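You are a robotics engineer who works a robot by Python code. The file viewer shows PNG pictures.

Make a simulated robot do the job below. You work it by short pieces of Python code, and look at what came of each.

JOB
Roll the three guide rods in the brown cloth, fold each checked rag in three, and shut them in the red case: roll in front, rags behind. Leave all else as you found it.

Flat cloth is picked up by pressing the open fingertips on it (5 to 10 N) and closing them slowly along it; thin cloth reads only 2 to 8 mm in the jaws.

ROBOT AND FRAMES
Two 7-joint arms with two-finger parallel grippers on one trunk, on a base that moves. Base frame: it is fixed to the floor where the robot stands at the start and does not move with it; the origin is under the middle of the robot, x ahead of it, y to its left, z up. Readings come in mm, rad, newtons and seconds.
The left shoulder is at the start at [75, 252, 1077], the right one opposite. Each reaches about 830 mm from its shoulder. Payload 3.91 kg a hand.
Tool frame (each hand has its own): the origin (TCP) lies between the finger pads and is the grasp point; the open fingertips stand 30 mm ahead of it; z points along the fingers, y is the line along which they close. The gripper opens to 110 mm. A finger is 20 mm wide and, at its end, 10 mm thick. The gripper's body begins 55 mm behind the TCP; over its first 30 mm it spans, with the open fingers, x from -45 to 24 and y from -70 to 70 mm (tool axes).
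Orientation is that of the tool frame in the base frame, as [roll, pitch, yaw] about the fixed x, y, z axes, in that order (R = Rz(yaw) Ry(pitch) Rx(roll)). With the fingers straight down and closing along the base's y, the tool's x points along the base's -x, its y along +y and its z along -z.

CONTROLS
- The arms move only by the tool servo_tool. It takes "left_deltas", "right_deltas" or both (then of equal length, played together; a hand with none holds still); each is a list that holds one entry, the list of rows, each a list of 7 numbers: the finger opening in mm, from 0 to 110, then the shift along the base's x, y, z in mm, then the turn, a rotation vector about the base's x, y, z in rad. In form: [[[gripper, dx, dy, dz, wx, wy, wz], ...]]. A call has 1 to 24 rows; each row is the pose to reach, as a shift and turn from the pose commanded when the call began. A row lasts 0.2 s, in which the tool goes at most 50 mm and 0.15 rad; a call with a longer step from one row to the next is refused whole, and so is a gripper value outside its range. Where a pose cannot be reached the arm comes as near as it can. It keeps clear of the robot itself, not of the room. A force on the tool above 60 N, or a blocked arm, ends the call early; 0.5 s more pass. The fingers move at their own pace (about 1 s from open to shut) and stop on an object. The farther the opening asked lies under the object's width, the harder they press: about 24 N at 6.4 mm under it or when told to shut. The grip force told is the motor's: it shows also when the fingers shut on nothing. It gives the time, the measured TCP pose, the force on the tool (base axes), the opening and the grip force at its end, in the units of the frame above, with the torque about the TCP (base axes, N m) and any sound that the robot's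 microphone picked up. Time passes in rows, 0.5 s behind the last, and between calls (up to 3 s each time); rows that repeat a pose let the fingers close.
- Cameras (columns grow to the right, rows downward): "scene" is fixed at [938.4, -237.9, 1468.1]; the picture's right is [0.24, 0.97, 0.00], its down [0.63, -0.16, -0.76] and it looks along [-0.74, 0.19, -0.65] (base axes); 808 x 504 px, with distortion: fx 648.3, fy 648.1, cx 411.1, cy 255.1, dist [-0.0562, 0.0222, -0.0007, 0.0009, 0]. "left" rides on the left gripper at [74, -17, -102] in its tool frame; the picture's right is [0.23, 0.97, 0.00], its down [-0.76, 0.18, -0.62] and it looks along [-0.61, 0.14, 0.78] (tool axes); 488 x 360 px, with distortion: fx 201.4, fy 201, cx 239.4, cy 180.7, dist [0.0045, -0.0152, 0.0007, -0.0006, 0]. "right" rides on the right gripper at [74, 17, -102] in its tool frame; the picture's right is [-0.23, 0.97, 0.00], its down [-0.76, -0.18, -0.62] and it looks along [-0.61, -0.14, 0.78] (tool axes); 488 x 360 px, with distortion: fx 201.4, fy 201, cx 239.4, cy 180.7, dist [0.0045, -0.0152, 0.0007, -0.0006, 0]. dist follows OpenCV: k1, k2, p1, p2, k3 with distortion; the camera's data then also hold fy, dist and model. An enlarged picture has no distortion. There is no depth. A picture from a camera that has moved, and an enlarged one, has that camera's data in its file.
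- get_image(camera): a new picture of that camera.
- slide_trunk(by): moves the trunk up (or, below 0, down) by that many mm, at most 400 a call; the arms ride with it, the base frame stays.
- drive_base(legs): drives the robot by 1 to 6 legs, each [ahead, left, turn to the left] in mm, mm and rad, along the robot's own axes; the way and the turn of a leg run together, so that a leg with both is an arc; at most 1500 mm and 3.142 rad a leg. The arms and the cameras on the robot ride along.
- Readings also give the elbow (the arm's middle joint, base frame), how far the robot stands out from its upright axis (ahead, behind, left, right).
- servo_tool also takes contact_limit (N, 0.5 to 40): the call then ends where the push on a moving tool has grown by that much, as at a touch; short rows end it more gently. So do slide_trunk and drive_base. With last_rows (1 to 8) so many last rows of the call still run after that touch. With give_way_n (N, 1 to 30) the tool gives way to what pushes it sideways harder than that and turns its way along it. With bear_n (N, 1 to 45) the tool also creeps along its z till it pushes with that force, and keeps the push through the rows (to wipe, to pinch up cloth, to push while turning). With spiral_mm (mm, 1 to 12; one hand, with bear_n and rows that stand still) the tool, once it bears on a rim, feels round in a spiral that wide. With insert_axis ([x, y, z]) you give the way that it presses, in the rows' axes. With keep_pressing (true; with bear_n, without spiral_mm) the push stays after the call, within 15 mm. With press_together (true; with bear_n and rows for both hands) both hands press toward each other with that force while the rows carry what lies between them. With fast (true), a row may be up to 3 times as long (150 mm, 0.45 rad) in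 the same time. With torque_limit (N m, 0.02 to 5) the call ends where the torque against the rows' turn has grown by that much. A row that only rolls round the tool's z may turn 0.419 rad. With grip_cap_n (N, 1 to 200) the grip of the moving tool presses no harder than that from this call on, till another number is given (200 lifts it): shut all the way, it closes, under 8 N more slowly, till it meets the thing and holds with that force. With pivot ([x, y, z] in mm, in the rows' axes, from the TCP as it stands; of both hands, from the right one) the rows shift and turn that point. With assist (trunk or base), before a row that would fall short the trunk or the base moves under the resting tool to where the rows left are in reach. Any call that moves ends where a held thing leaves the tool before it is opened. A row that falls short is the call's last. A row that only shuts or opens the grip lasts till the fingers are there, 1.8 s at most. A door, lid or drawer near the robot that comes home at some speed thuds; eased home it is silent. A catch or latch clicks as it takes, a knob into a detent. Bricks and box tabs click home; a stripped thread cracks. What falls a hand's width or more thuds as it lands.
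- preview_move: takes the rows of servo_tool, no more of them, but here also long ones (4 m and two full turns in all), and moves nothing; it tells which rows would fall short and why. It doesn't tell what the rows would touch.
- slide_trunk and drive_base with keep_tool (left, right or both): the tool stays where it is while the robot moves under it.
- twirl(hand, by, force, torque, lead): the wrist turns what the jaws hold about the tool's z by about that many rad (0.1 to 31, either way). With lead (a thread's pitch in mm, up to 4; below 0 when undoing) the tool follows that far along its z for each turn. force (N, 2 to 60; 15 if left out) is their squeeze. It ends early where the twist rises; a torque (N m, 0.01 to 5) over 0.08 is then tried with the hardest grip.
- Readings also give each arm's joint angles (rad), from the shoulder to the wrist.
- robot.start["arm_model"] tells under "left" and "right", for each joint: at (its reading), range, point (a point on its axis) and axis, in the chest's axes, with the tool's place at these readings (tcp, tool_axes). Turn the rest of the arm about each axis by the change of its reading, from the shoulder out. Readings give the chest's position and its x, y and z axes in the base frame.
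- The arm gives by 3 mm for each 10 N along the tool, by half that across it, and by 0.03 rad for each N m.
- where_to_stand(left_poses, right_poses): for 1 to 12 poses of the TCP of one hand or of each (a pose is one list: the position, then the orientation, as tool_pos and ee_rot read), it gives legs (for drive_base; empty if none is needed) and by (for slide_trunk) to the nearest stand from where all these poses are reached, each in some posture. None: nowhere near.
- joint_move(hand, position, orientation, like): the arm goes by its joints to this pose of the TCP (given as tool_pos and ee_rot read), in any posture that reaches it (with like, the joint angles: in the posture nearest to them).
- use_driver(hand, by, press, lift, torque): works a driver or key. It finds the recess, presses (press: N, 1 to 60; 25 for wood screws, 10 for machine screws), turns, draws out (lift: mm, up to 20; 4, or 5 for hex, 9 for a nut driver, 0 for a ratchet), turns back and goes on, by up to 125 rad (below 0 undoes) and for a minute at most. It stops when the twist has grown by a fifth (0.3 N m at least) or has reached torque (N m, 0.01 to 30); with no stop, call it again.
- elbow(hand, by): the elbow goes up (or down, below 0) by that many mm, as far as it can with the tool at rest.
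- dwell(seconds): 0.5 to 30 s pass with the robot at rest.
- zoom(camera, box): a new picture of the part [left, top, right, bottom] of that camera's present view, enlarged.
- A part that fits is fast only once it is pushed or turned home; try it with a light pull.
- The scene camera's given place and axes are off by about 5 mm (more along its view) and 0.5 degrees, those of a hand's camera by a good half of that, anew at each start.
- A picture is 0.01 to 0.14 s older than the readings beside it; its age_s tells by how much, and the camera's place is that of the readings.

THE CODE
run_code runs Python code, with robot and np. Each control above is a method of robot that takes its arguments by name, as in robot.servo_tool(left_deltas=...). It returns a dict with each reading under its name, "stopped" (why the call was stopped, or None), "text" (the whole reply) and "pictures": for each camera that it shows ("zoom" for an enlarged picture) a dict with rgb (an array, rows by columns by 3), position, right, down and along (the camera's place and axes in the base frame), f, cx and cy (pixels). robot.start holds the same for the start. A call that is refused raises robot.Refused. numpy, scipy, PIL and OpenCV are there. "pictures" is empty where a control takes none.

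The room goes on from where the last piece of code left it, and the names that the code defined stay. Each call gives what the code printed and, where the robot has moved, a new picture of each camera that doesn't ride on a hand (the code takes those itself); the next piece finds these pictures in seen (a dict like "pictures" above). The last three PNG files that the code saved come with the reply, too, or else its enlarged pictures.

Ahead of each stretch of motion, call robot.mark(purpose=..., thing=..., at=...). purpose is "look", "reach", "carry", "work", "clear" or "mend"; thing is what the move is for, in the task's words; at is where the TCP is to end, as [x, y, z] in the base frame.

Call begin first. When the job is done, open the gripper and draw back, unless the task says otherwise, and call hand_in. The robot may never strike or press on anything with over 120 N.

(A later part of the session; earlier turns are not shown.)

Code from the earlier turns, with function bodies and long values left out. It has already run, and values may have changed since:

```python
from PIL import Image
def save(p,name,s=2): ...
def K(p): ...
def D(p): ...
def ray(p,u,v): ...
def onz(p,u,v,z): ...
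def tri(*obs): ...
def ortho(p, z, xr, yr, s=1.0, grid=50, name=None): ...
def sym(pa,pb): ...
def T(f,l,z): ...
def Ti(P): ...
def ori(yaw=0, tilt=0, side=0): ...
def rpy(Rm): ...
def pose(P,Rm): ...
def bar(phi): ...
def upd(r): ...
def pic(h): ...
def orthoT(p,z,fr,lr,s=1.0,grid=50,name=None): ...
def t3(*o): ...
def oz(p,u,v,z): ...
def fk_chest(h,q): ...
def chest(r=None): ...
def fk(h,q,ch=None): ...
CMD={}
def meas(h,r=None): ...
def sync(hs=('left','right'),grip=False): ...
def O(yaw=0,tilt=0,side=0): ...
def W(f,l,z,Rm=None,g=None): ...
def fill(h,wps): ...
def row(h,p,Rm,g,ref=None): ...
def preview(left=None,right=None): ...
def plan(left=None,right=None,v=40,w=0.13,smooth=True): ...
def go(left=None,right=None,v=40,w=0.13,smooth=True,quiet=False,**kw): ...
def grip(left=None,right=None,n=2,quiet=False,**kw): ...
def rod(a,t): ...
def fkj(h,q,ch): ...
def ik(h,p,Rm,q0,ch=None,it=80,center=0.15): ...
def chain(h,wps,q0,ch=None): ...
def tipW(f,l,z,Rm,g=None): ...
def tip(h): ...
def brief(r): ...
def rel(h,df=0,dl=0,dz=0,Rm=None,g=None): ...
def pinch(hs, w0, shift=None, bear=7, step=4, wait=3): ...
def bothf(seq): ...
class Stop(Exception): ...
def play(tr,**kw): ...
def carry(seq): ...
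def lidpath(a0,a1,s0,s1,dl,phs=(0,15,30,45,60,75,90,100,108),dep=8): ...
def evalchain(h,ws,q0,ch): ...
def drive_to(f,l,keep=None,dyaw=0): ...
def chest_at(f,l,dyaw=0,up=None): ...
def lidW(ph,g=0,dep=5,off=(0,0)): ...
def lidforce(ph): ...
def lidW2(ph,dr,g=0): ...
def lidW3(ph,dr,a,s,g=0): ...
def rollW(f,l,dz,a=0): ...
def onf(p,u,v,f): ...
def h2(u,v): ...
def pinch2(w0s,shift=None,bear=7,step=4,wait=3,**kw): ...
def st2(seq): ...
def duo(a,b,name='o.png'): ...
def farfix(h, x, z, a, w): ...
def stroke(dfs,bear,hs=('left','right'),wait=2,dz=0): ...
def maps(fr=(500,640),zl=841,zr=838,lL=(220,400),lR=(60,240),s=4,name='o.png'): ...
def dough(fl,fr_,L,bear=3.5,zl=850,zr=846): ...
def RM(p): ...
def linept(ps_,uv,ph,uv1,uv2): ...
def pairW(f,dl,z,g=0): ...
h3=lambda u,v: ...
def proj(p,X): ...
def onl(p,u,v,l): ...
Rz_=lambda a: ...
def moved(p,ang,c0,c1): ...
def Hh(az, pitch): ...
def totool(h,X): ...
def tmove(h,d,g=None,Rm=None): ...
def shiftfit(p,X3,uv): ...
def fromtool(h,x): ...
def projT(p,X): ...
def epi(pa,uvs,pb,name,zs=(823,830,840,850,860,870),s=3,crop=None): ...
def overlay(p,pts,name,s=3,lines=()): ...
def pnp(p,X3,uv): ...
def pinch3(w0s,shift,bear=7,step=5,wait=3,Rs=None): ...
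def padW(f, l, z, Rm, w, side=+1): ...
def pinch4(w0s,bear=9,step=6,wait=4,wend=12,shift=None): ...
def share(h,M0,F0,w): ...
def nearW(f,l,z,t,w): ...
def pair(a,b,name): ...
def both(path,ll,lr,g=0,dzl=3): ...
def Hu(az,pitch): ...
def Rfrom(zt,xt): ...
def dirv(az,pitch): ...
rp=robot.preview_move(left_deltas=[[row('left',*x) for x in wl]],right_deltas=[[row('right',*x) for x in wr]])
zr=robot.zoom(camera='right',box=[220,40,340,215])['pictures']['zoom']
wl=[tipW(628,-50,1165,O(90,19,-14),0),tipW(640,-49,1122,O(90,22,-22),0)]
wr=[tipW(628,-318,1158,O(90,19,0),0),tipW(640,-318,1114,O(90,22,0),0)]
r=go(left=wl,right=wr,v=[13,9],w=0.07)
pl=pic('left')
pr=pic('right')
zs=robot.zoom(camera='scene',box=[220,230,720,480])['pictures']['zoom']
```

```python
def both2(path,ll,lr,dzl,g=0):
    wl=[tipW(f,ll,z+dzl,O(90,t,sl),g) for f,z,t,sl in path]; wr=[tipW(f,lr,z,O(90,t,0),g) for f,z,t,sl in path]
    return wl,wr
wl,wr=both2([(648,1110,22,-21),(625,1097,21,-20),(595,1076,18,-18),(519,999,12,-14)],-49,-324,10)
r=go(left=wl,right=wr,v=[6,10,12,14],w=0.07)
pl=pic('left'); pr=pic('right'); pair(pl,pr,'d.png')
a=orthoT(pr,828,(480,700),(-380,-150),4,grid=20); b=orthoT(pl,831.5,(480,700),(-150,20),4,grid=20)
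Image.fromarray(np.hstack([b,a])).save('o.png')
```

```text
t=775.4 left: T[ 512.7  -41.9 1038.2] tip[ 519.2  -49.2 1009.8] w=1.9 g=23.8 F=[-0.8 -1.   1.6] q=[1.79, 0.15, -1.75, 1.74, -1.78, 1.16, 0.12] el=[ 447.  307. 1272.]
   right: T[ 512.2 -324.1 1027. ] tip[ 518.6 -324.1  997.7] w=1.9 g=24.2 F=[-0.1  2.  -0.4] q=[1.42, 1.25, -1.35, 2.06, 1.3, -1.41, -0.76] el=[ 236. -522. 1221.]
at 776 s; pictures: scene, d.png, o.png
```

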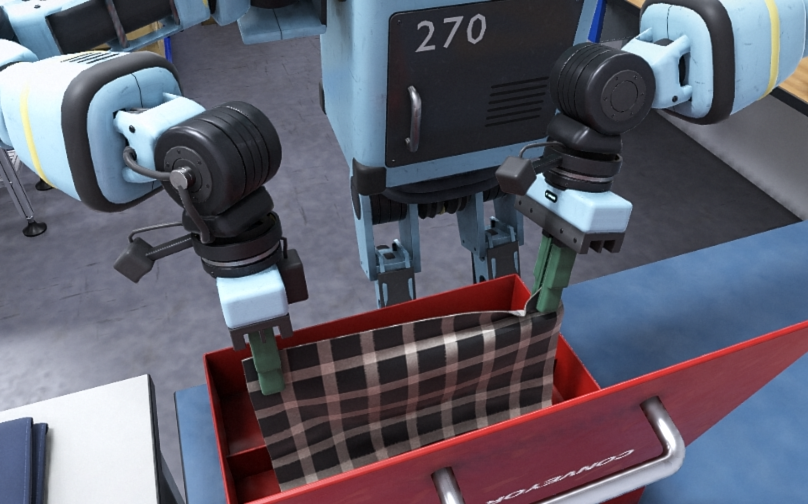

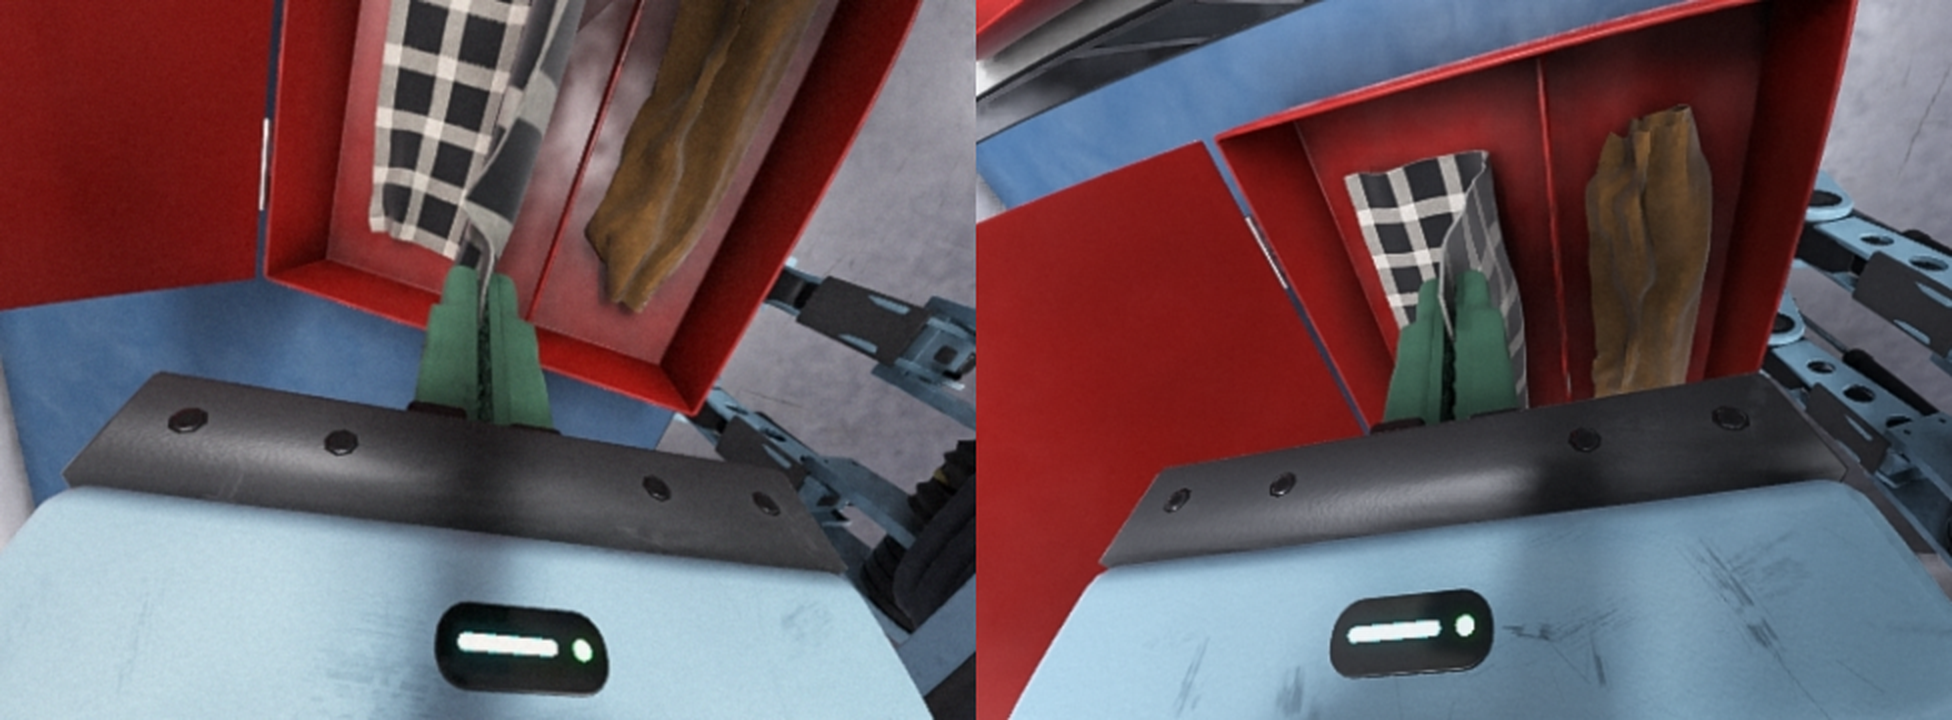

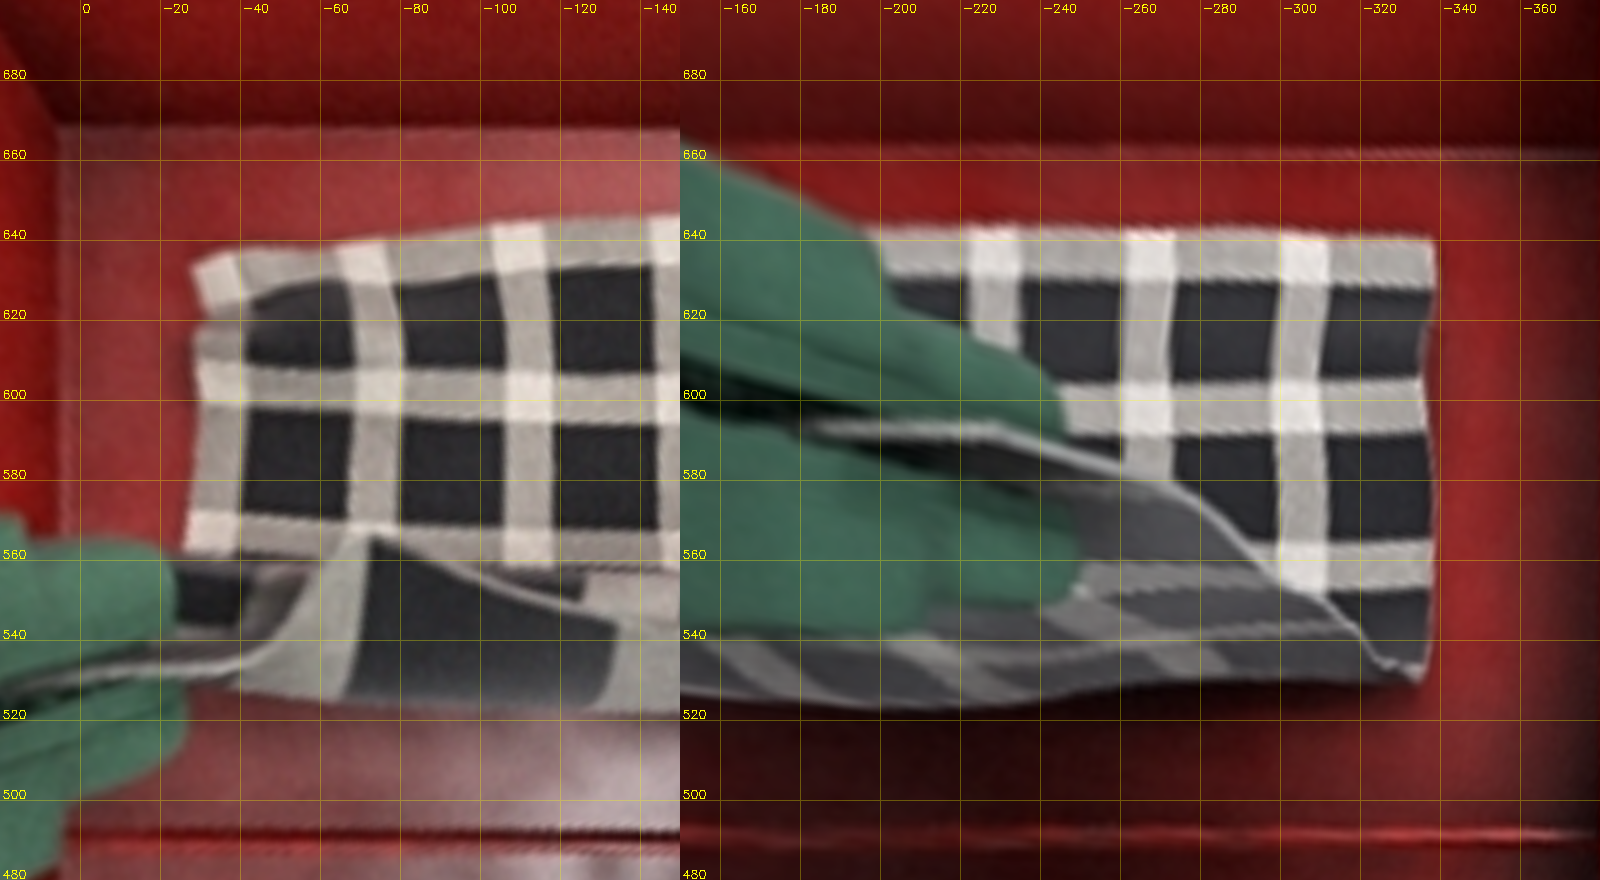

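```python
wl,wr=both2([(545,980,14,-13),(595,938,20,-11),(642,897,25,-8)],-50,-324,10)
r=go(left=wl,right=wr,v=[10,13,11],w=0.07)
pl=pic('left'); pr=pic('right'); pair(pl,pr,'d.png')
a=orthoT(pr,832,(480,700),(-380,-150),4,grid=20); b=orthoT(pl,835,(480,700),(-150,20),4,grid=20)
Image.fromarray(np.hstack([b,a])).save('o.png')
```

```text
t=778.8 left: T[629.6 -46.1 935. ] tip[642.3 -49.9 908.1] w=1.9 g=24.1 F=[-0.4 -1.8  1.5] q=[1.64, -0.04, -1.93, 1.24, -2.0, 1.0, -0.02] el=[ 443.  247. 1214.]
   right: T[ 629.3 -324.8  922. ] tip[ 642.  -324.8  894.8] w=1.9 g=23.9 F=[ 0.1  2.2 -0.4] q=[1.28, 1.0, -1.43, 1.64, 1.01, -1.01, -0.81] el=[ 293. -481. 1169.]
at 779 s; pictures: scene, d.png, o.png
```

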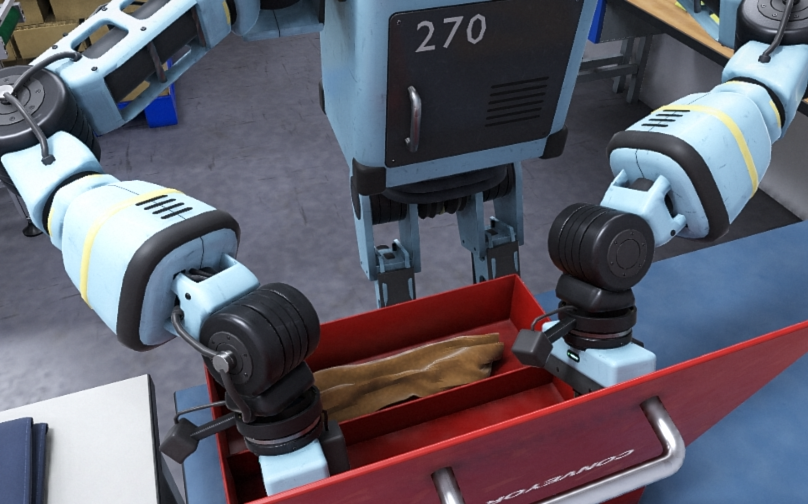

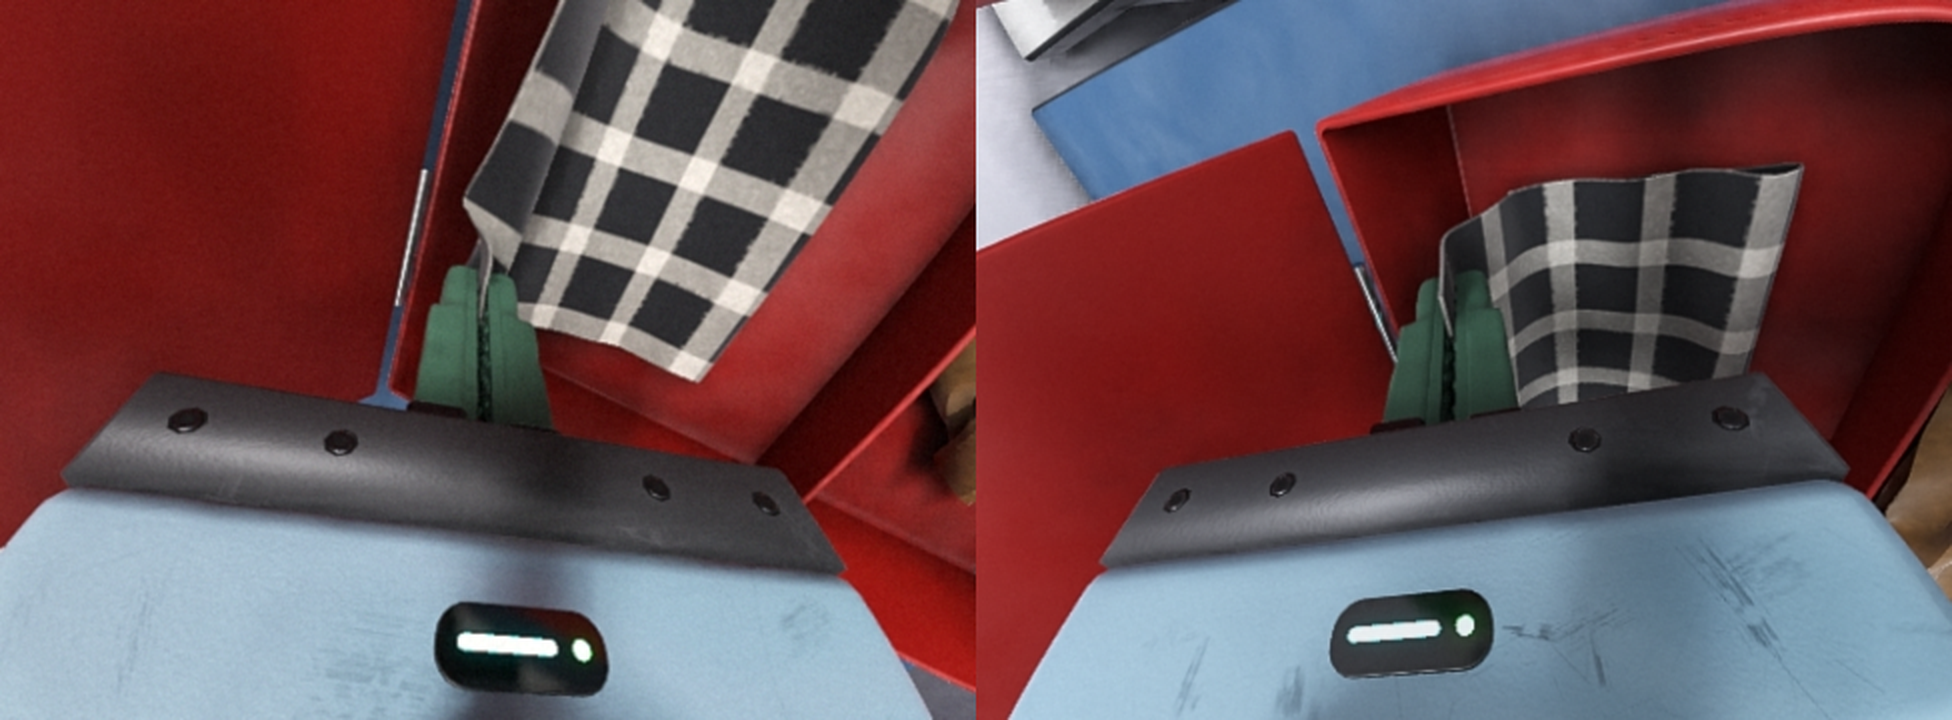

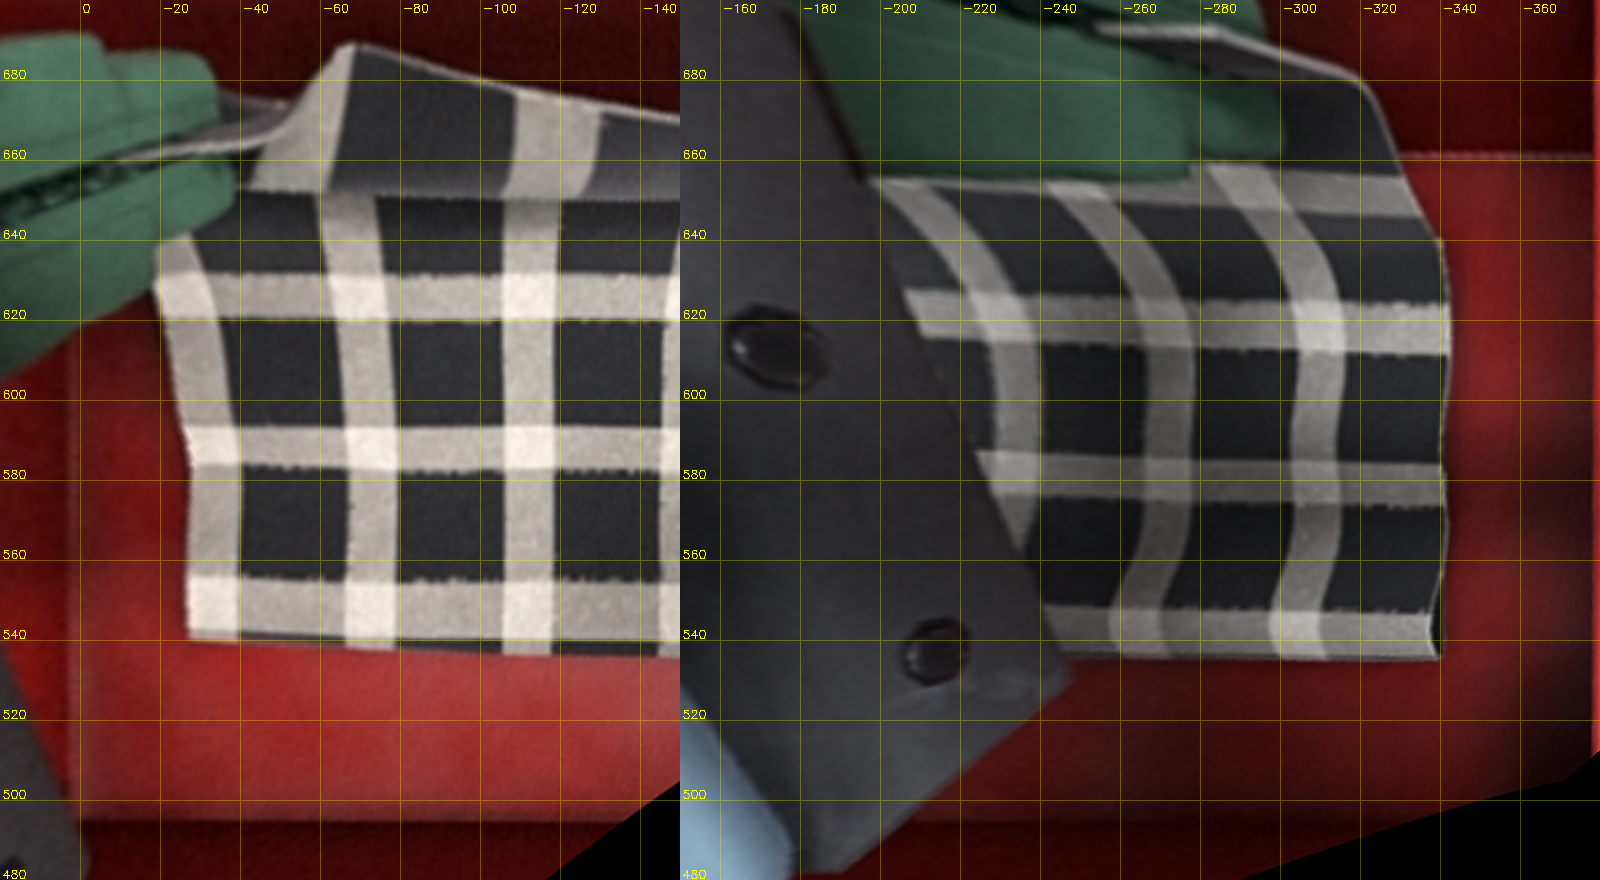

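```python
wl=[tipW(632,-51,888,O(90,26,-6),0),tipW(602,-51,866,O(90,28,-3),0),tipW(568,-51,848,O(90,29,-2),0)]
wr=[tipW(634,-324,877,O(90,26,0),0),tipW(610,-323,857,O(90,28,0),0),tipW(582,-323,843,O(90,29,0),0)]
r=go(left=wl,right=wr,v=[8,10,9],w=0.07)
pl=pic('left'); pr=pic('right'); pair(pl,pr,'d.png')
a=orthoT(pr,835,(480,700),(-380,-230),4,grid=20); b=orthoT(pl,838,(480,700),(-180,20),4,grid=20)
Image.fromarray(np.hstack([b,a])).save('o.png')
```

```text
t=781.6 left: T[552.7 -49.7 875.1] tip[567.5 -50.7 849. ] w=1.9 g=24.1 F=[-0.3 -1.3  1.6] q=[1.56, -0.1, -2.06, 1.42, -2.25, 1.13, 0.3] el=[ 436.  227. 1187.]
   right: T[ 567.4 -323.4  867.6] tip[ 581.9 -323.4  841.4] w=1.9 g=24.1 F=[ 0.1  1.7 -0.4] q=[1.09, 1.1, -1.46, 1.82, 0.72, -0.88, -0.57] el=[ 251. -500. 1153.]
at 782 s; pictures: scene, d.png, o.png
```

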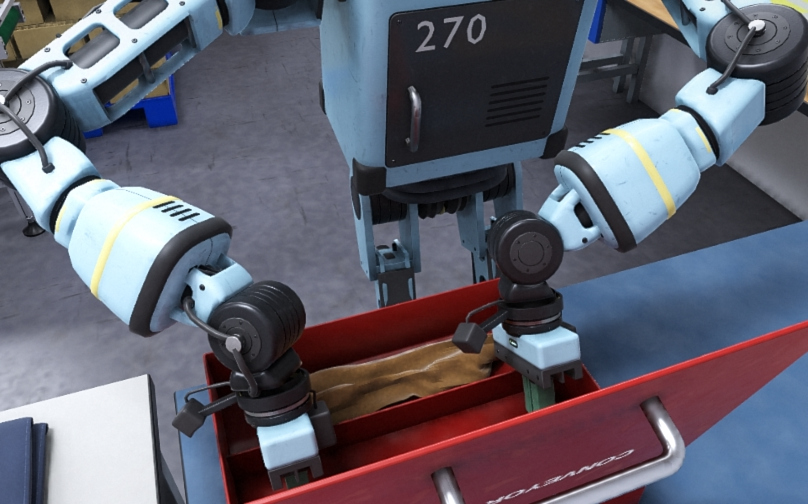

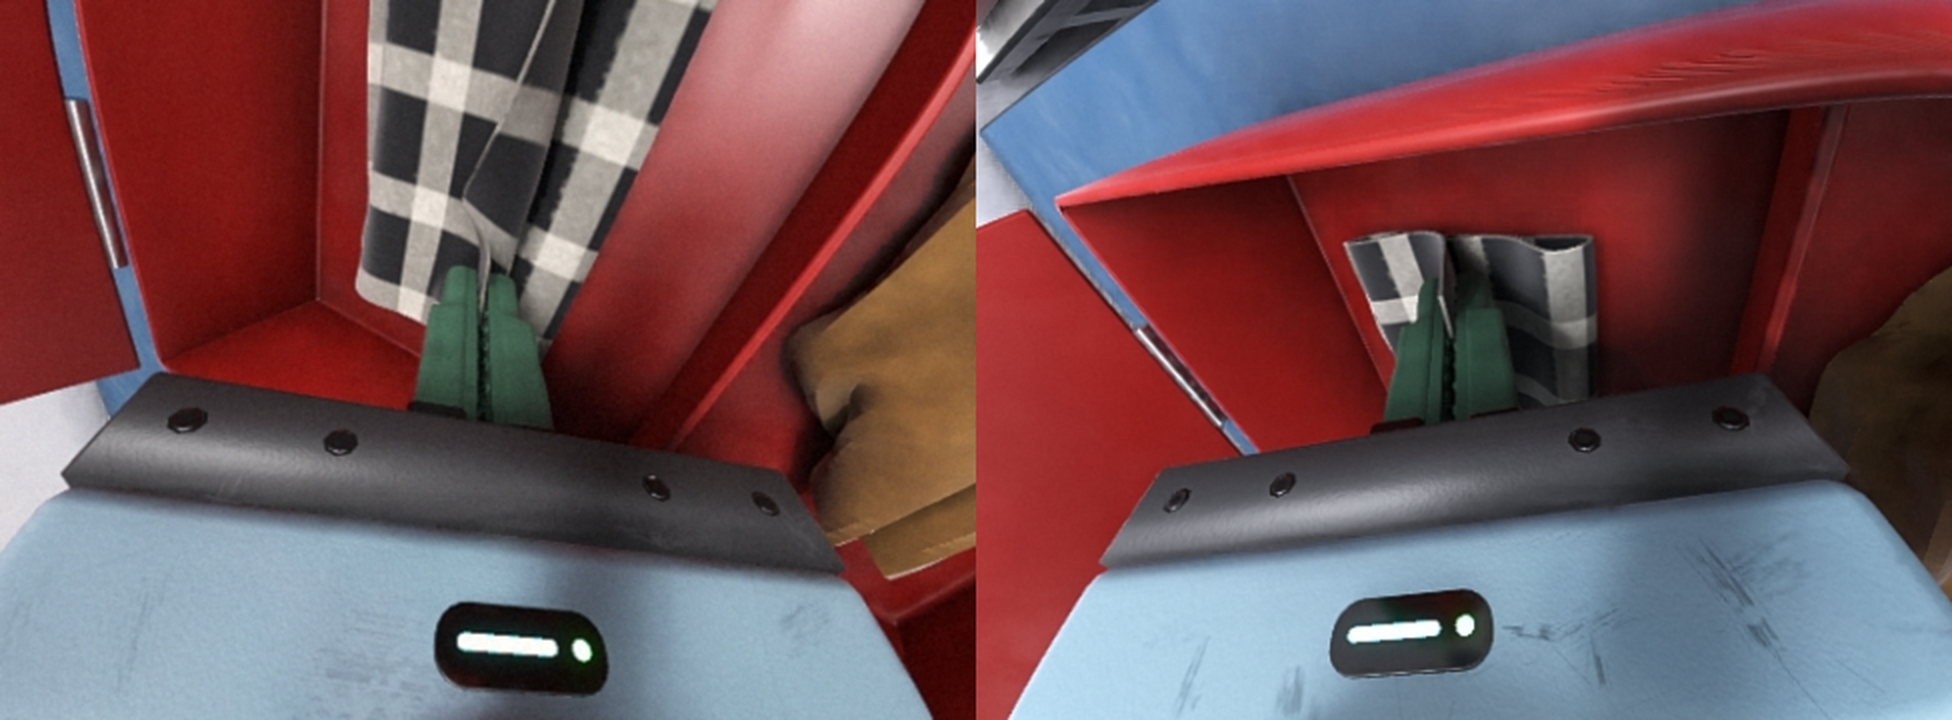

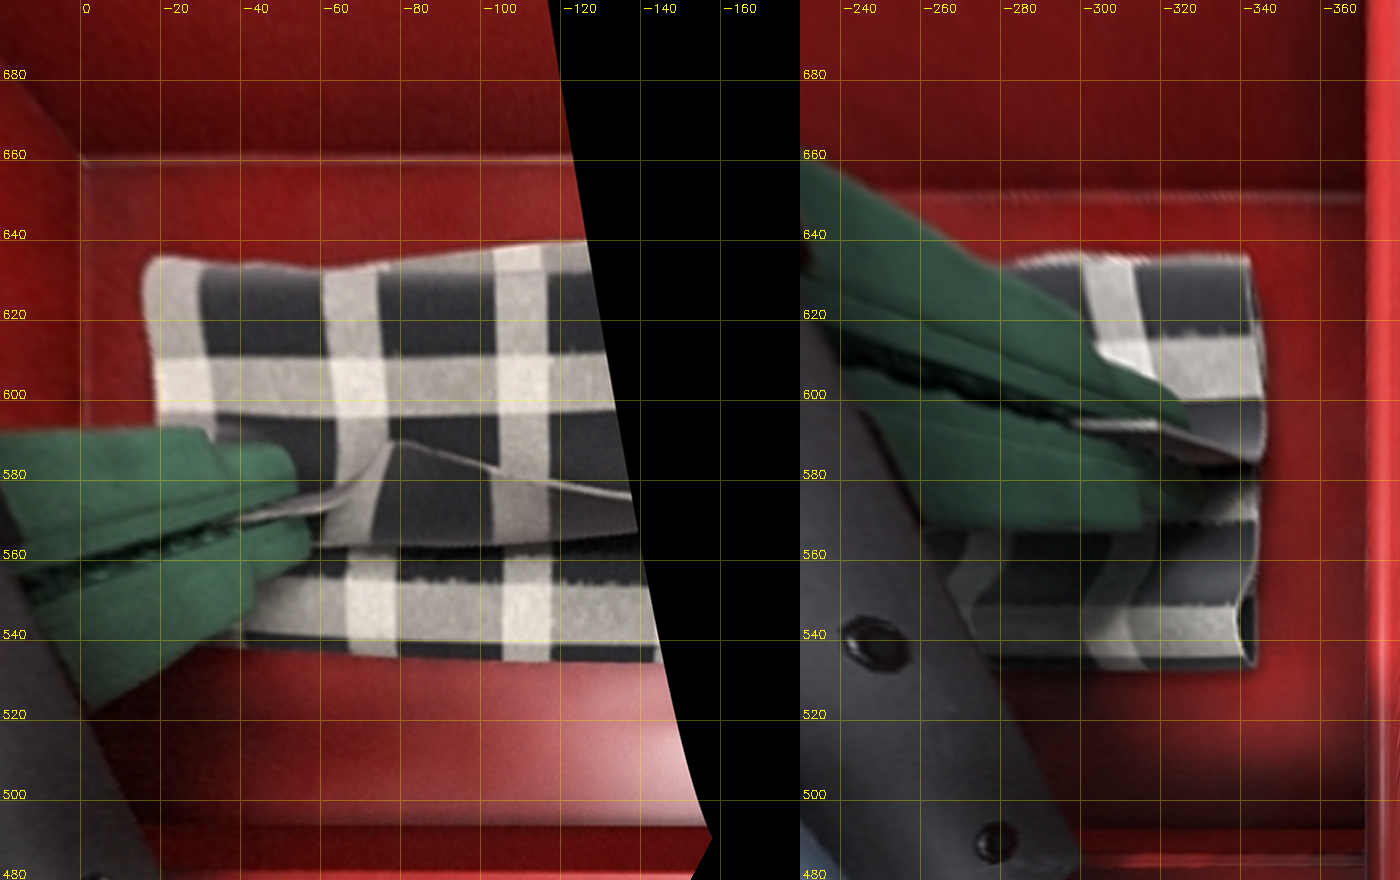

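```python
robot.mark(purpose='clear',thing='folded black rag',at=T(530,-51,945).tolist())
R29=O(90,29,0)
r=play({'left':[tipW(566,-51,850,O(90,29,-2),10.0),tipW(564,-51,851,O(90,29,-2),10.0)],'right':[tipW(580,-323,846,R29,10.0),tipW(578,-323,848,R29,10.0)]})
wl=[tipW(548,-53,851,R29,10),tipW(531,-54,855,O(90,27,0),10),tipW(527,-54,880,O(90,22,0),10),tipW(545,-54,925,O(90,12,0),10)]
wr=[tipW(560,-322,849,R29,10),tipW(536,-321,853,O(90,27,0),10),tipW(529,-320,880,O(90,22,0),10),tipW(545,-318,925,O(90,12,0),10)]
r=go(left=wl,right=wr,v=[7,8,12,18],w=0.09)
pl=pic('left'); pr=pic('right'); pair(pl,pr,'d.png')
a=orthoT(pr,836,(480,700),(-380,-180),4,grid=20); b=orthoT(pl,839,(480,700),(-180,20),4,grid=20)
Image.fromarray(np.hstack([b,a])).save('o.png')
```

```text
t=785.3 left: T[539.4 -52.7 955.4] tip[545.8 -52.9 926.1] w=10.0 g=0.0 F=[-0.6  0.7  1.7] q=[1.68, -0.06, -1.86, 1.4, -1.79, 1.26, -0.02] el=[ 443.  238. 1230.]
   right: T[ 539.  -318.3  952.6] tip[ 545.2 -318.4  923.2] w=10.0 g=0.1 F=[ 0.   0.  -0.5] q=[1.3, 1.14, -1.41, 1.91, 1.18, -1.28, -0.77] el=[ 260. -506. 1191.]
at 785 s; pictures: scene, d.png, o.png
```

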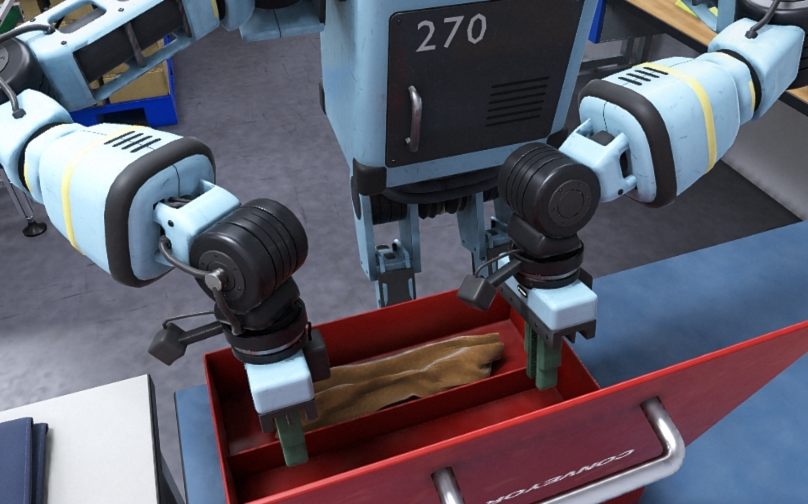

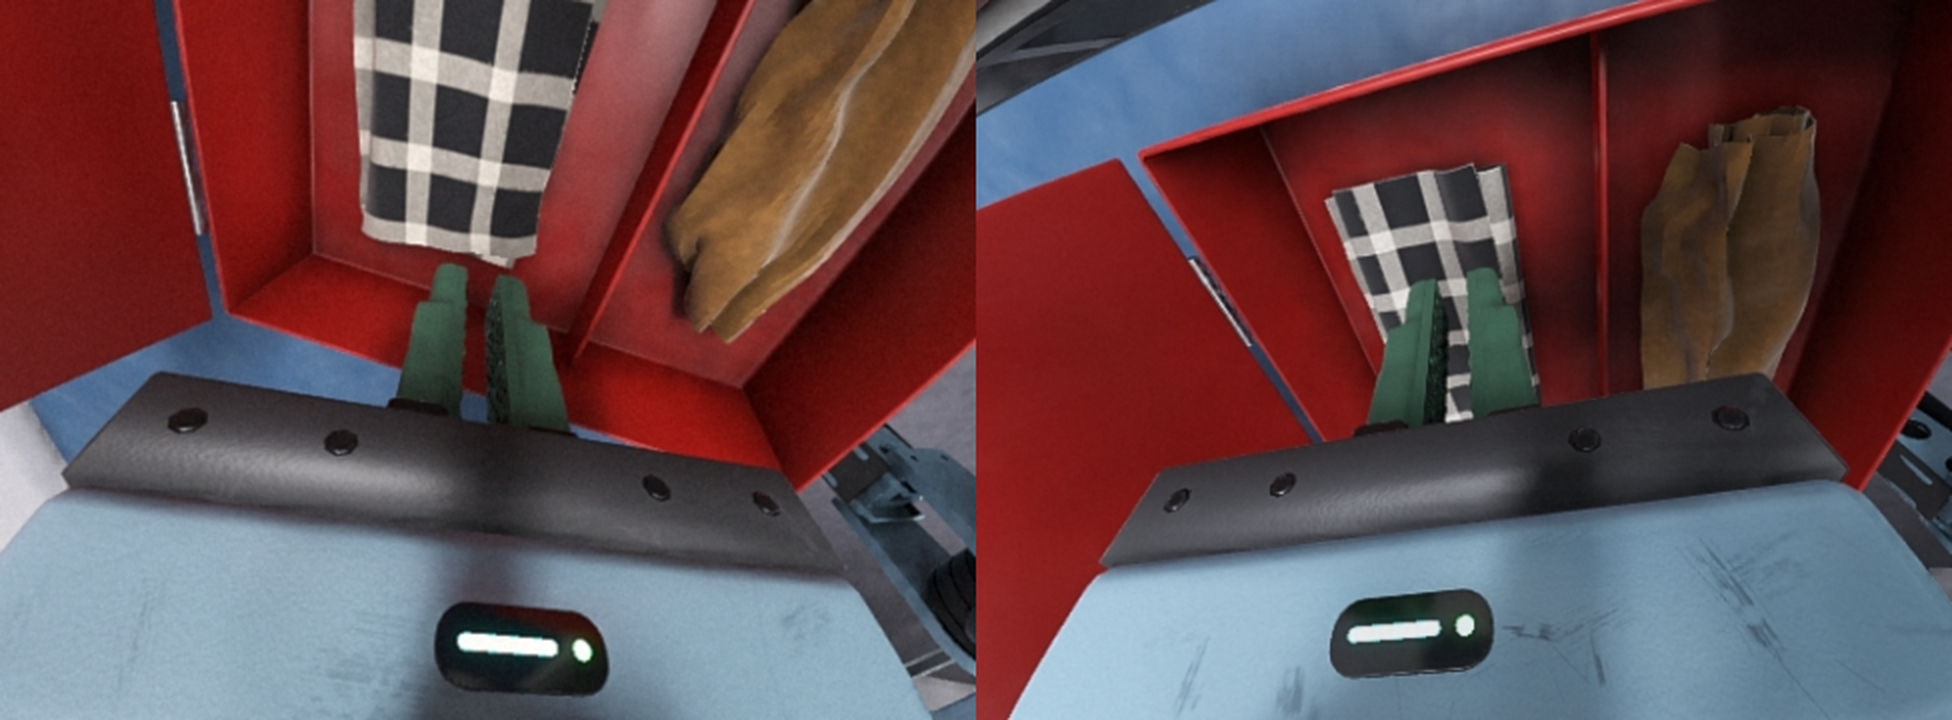

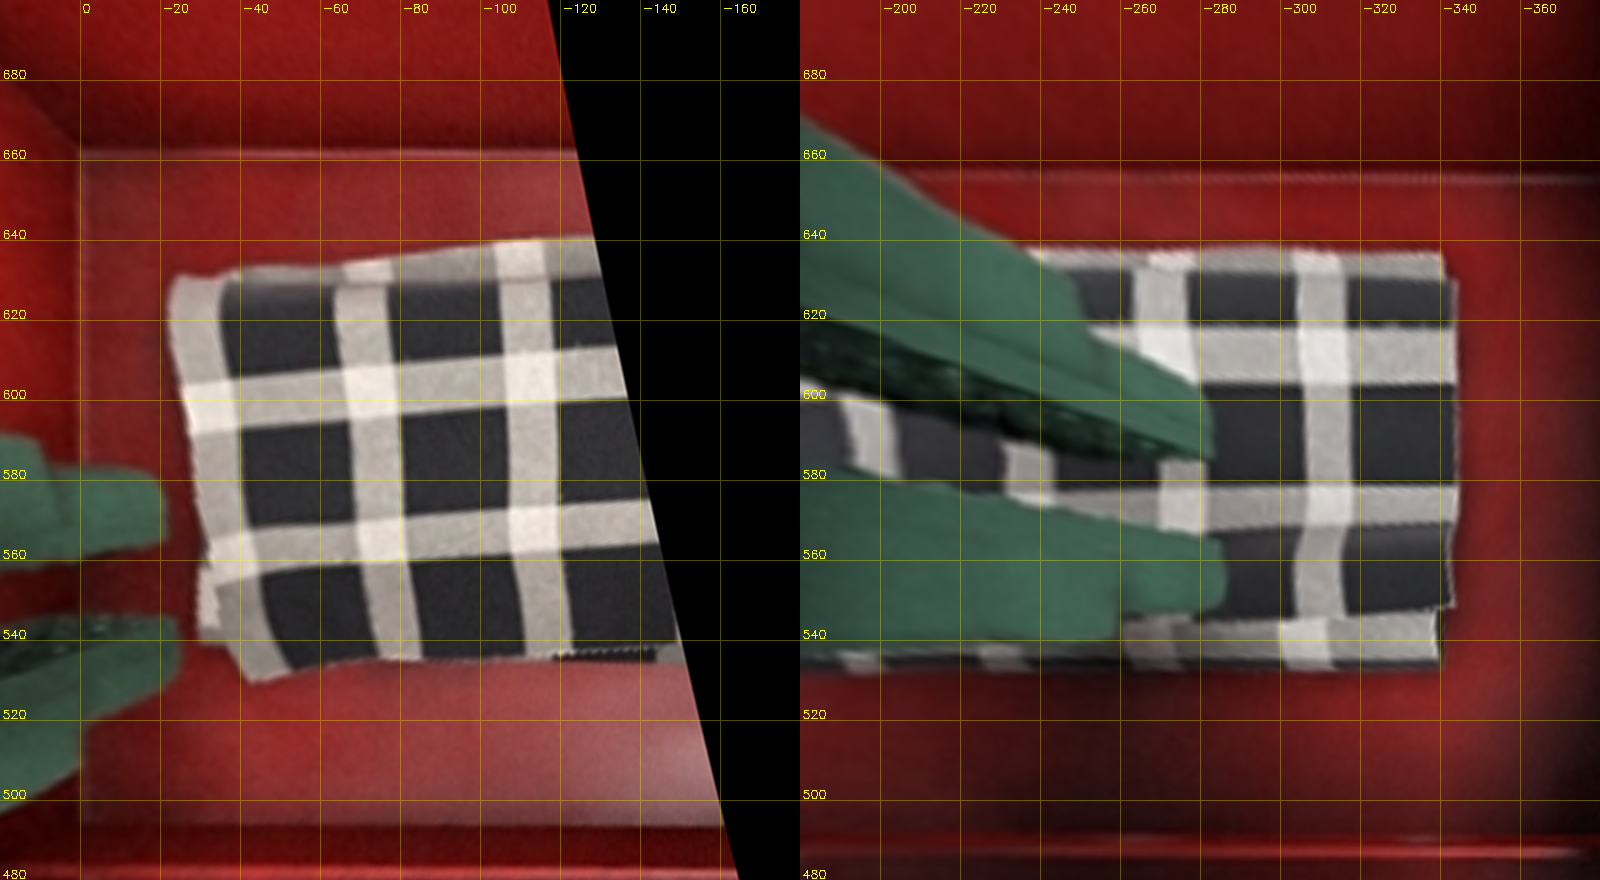

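```python
robot.mark(purpose='reach',thing='corner of the green checked rag',at=T(640,415,1025).tolist())
wl=[tipW(540,-20,985,O(90,20,0),26),tipW(532,154,1005,O(90,35,0),26)]
wr=[tipW(520,-305,985,O(90,10,10),30),tipW(475,-235,1060,O(90,8,38),30)]
rp=robot.preview_move(left_deltas=[[row('left',*x) for x in wl]],right_deltas=[[row('right',*x) for x in wr]]); print(rp['text'])
assert 'every row is in reach' in rp['text']
r=go(left=wl,right=wr,v=[28,40],quiet=True)
r=drive_to(212,300)
plA=pic('left'); prA=pic('right'); pair(plA,prA,'d.png')
orthoT(plA,835,(700,1020),(320,640),3.5,grid=20,name='o.png')
```

```text
every row is in reach
base [210. 298.] 0.097 stopped: None
t=791.0 left: T[ 623.4  415.4 1031.2] tip[ 640.7  415.3 1006.7] w=25.9 g=0.0 F=[-0.9  0.4  1.4] q=[1.94, 0.56, -2.04, 2.26, -2.29, 1.32, 0.32] el=[ 516.  703. 1303.]
   right: T[ 580.6    5.6 1082. ] tip[ 584.9   23.8 1058.5] w=30.0 g=0.0 F=[ 0.1 -0.  -0.3] q=[1.3, 1.41, -1.18, 2.11, 1.95, -1.06, -0.95] el=[ 297. -279. 1230.]
at 791 s; pictures: scene, d.png, o.png
```

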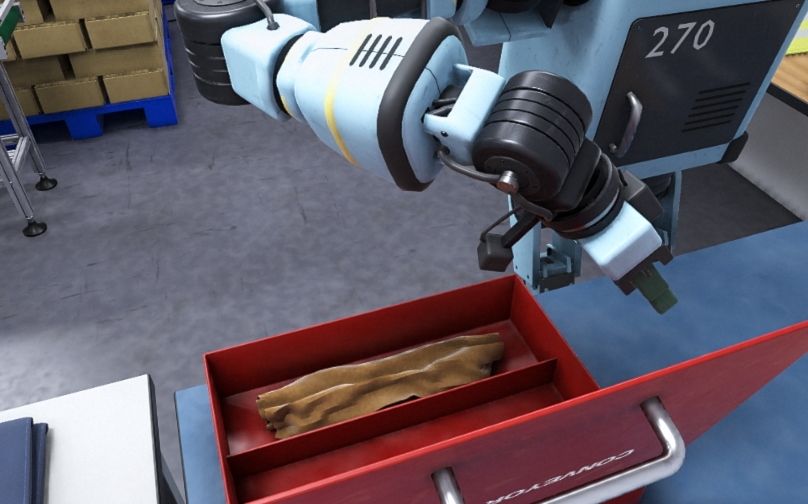

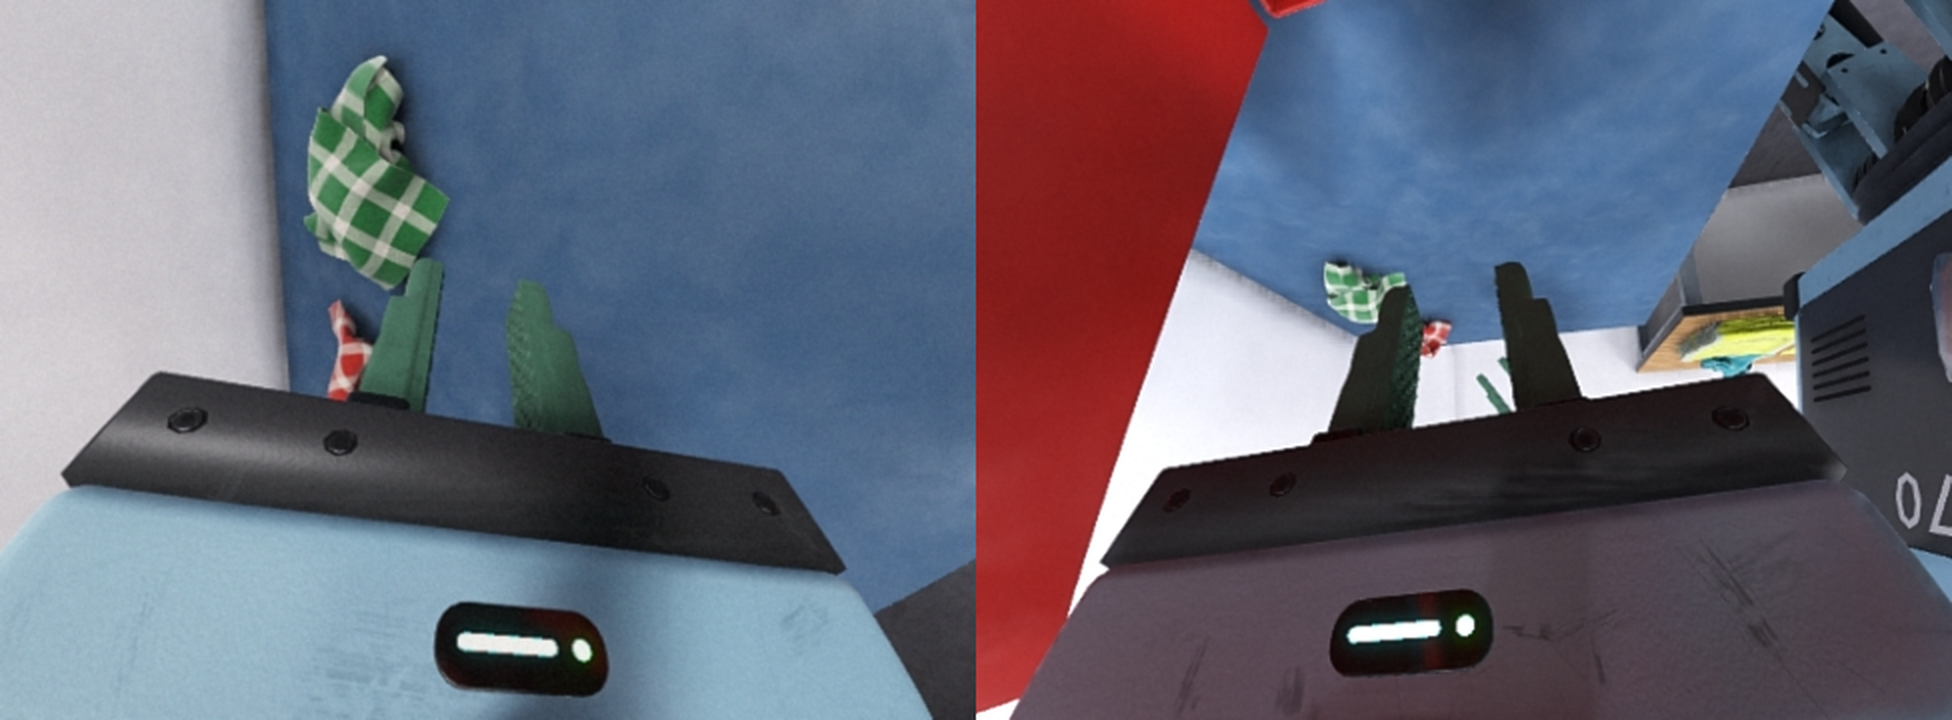

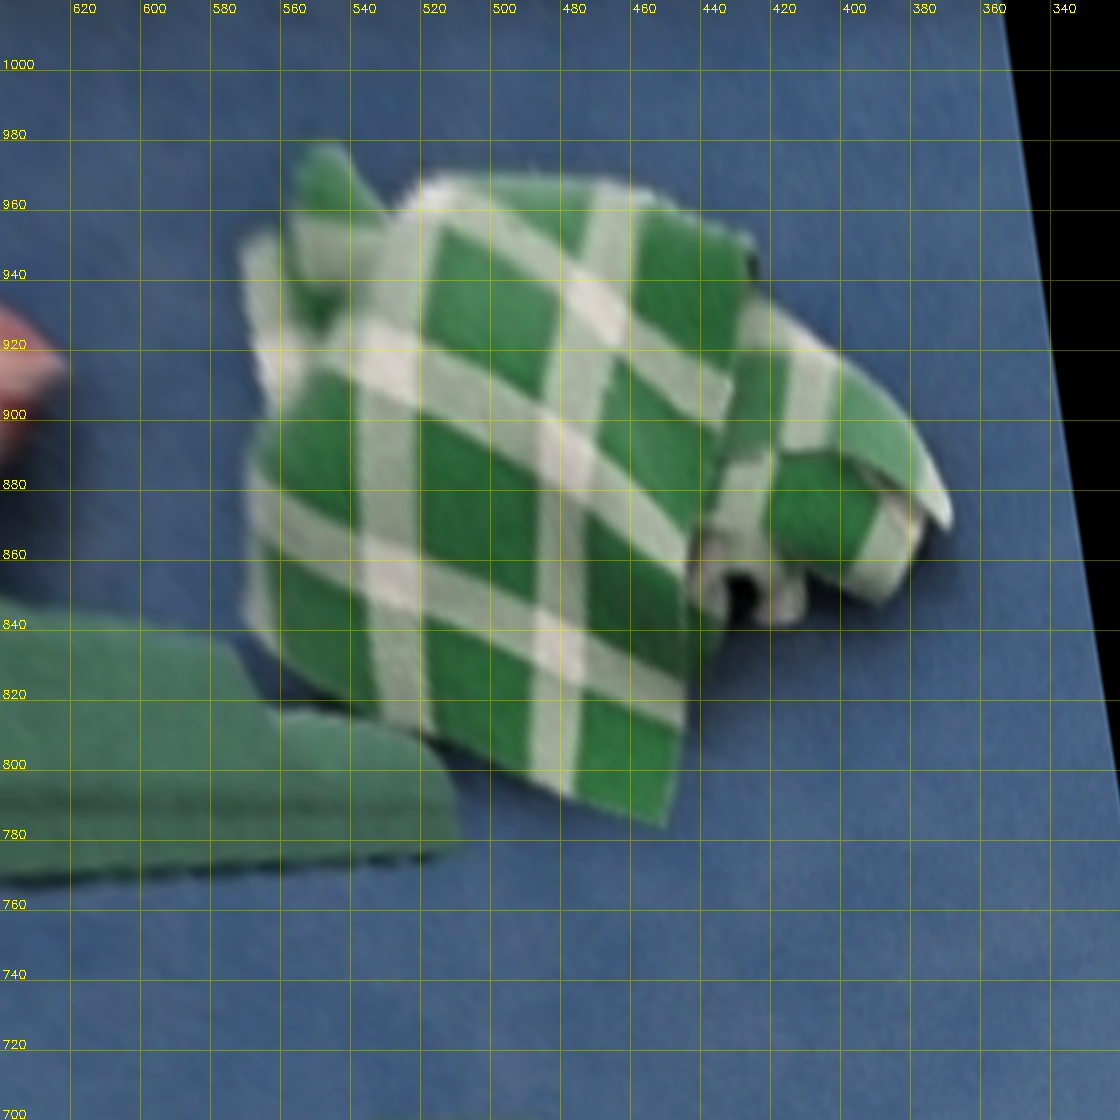

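```python
zlA=robot.zoom(camera='left',box=[135,20,255,150])['pictures']['zoom']; save(zlA,'l.png',3)
zrA=robot.zoom(camera='right',box=[165,120,235,172])['pictures']['zoom']; save(zrA,'z.png',3)
```

```text
at 791 s; pictures: l.png, z.png
```

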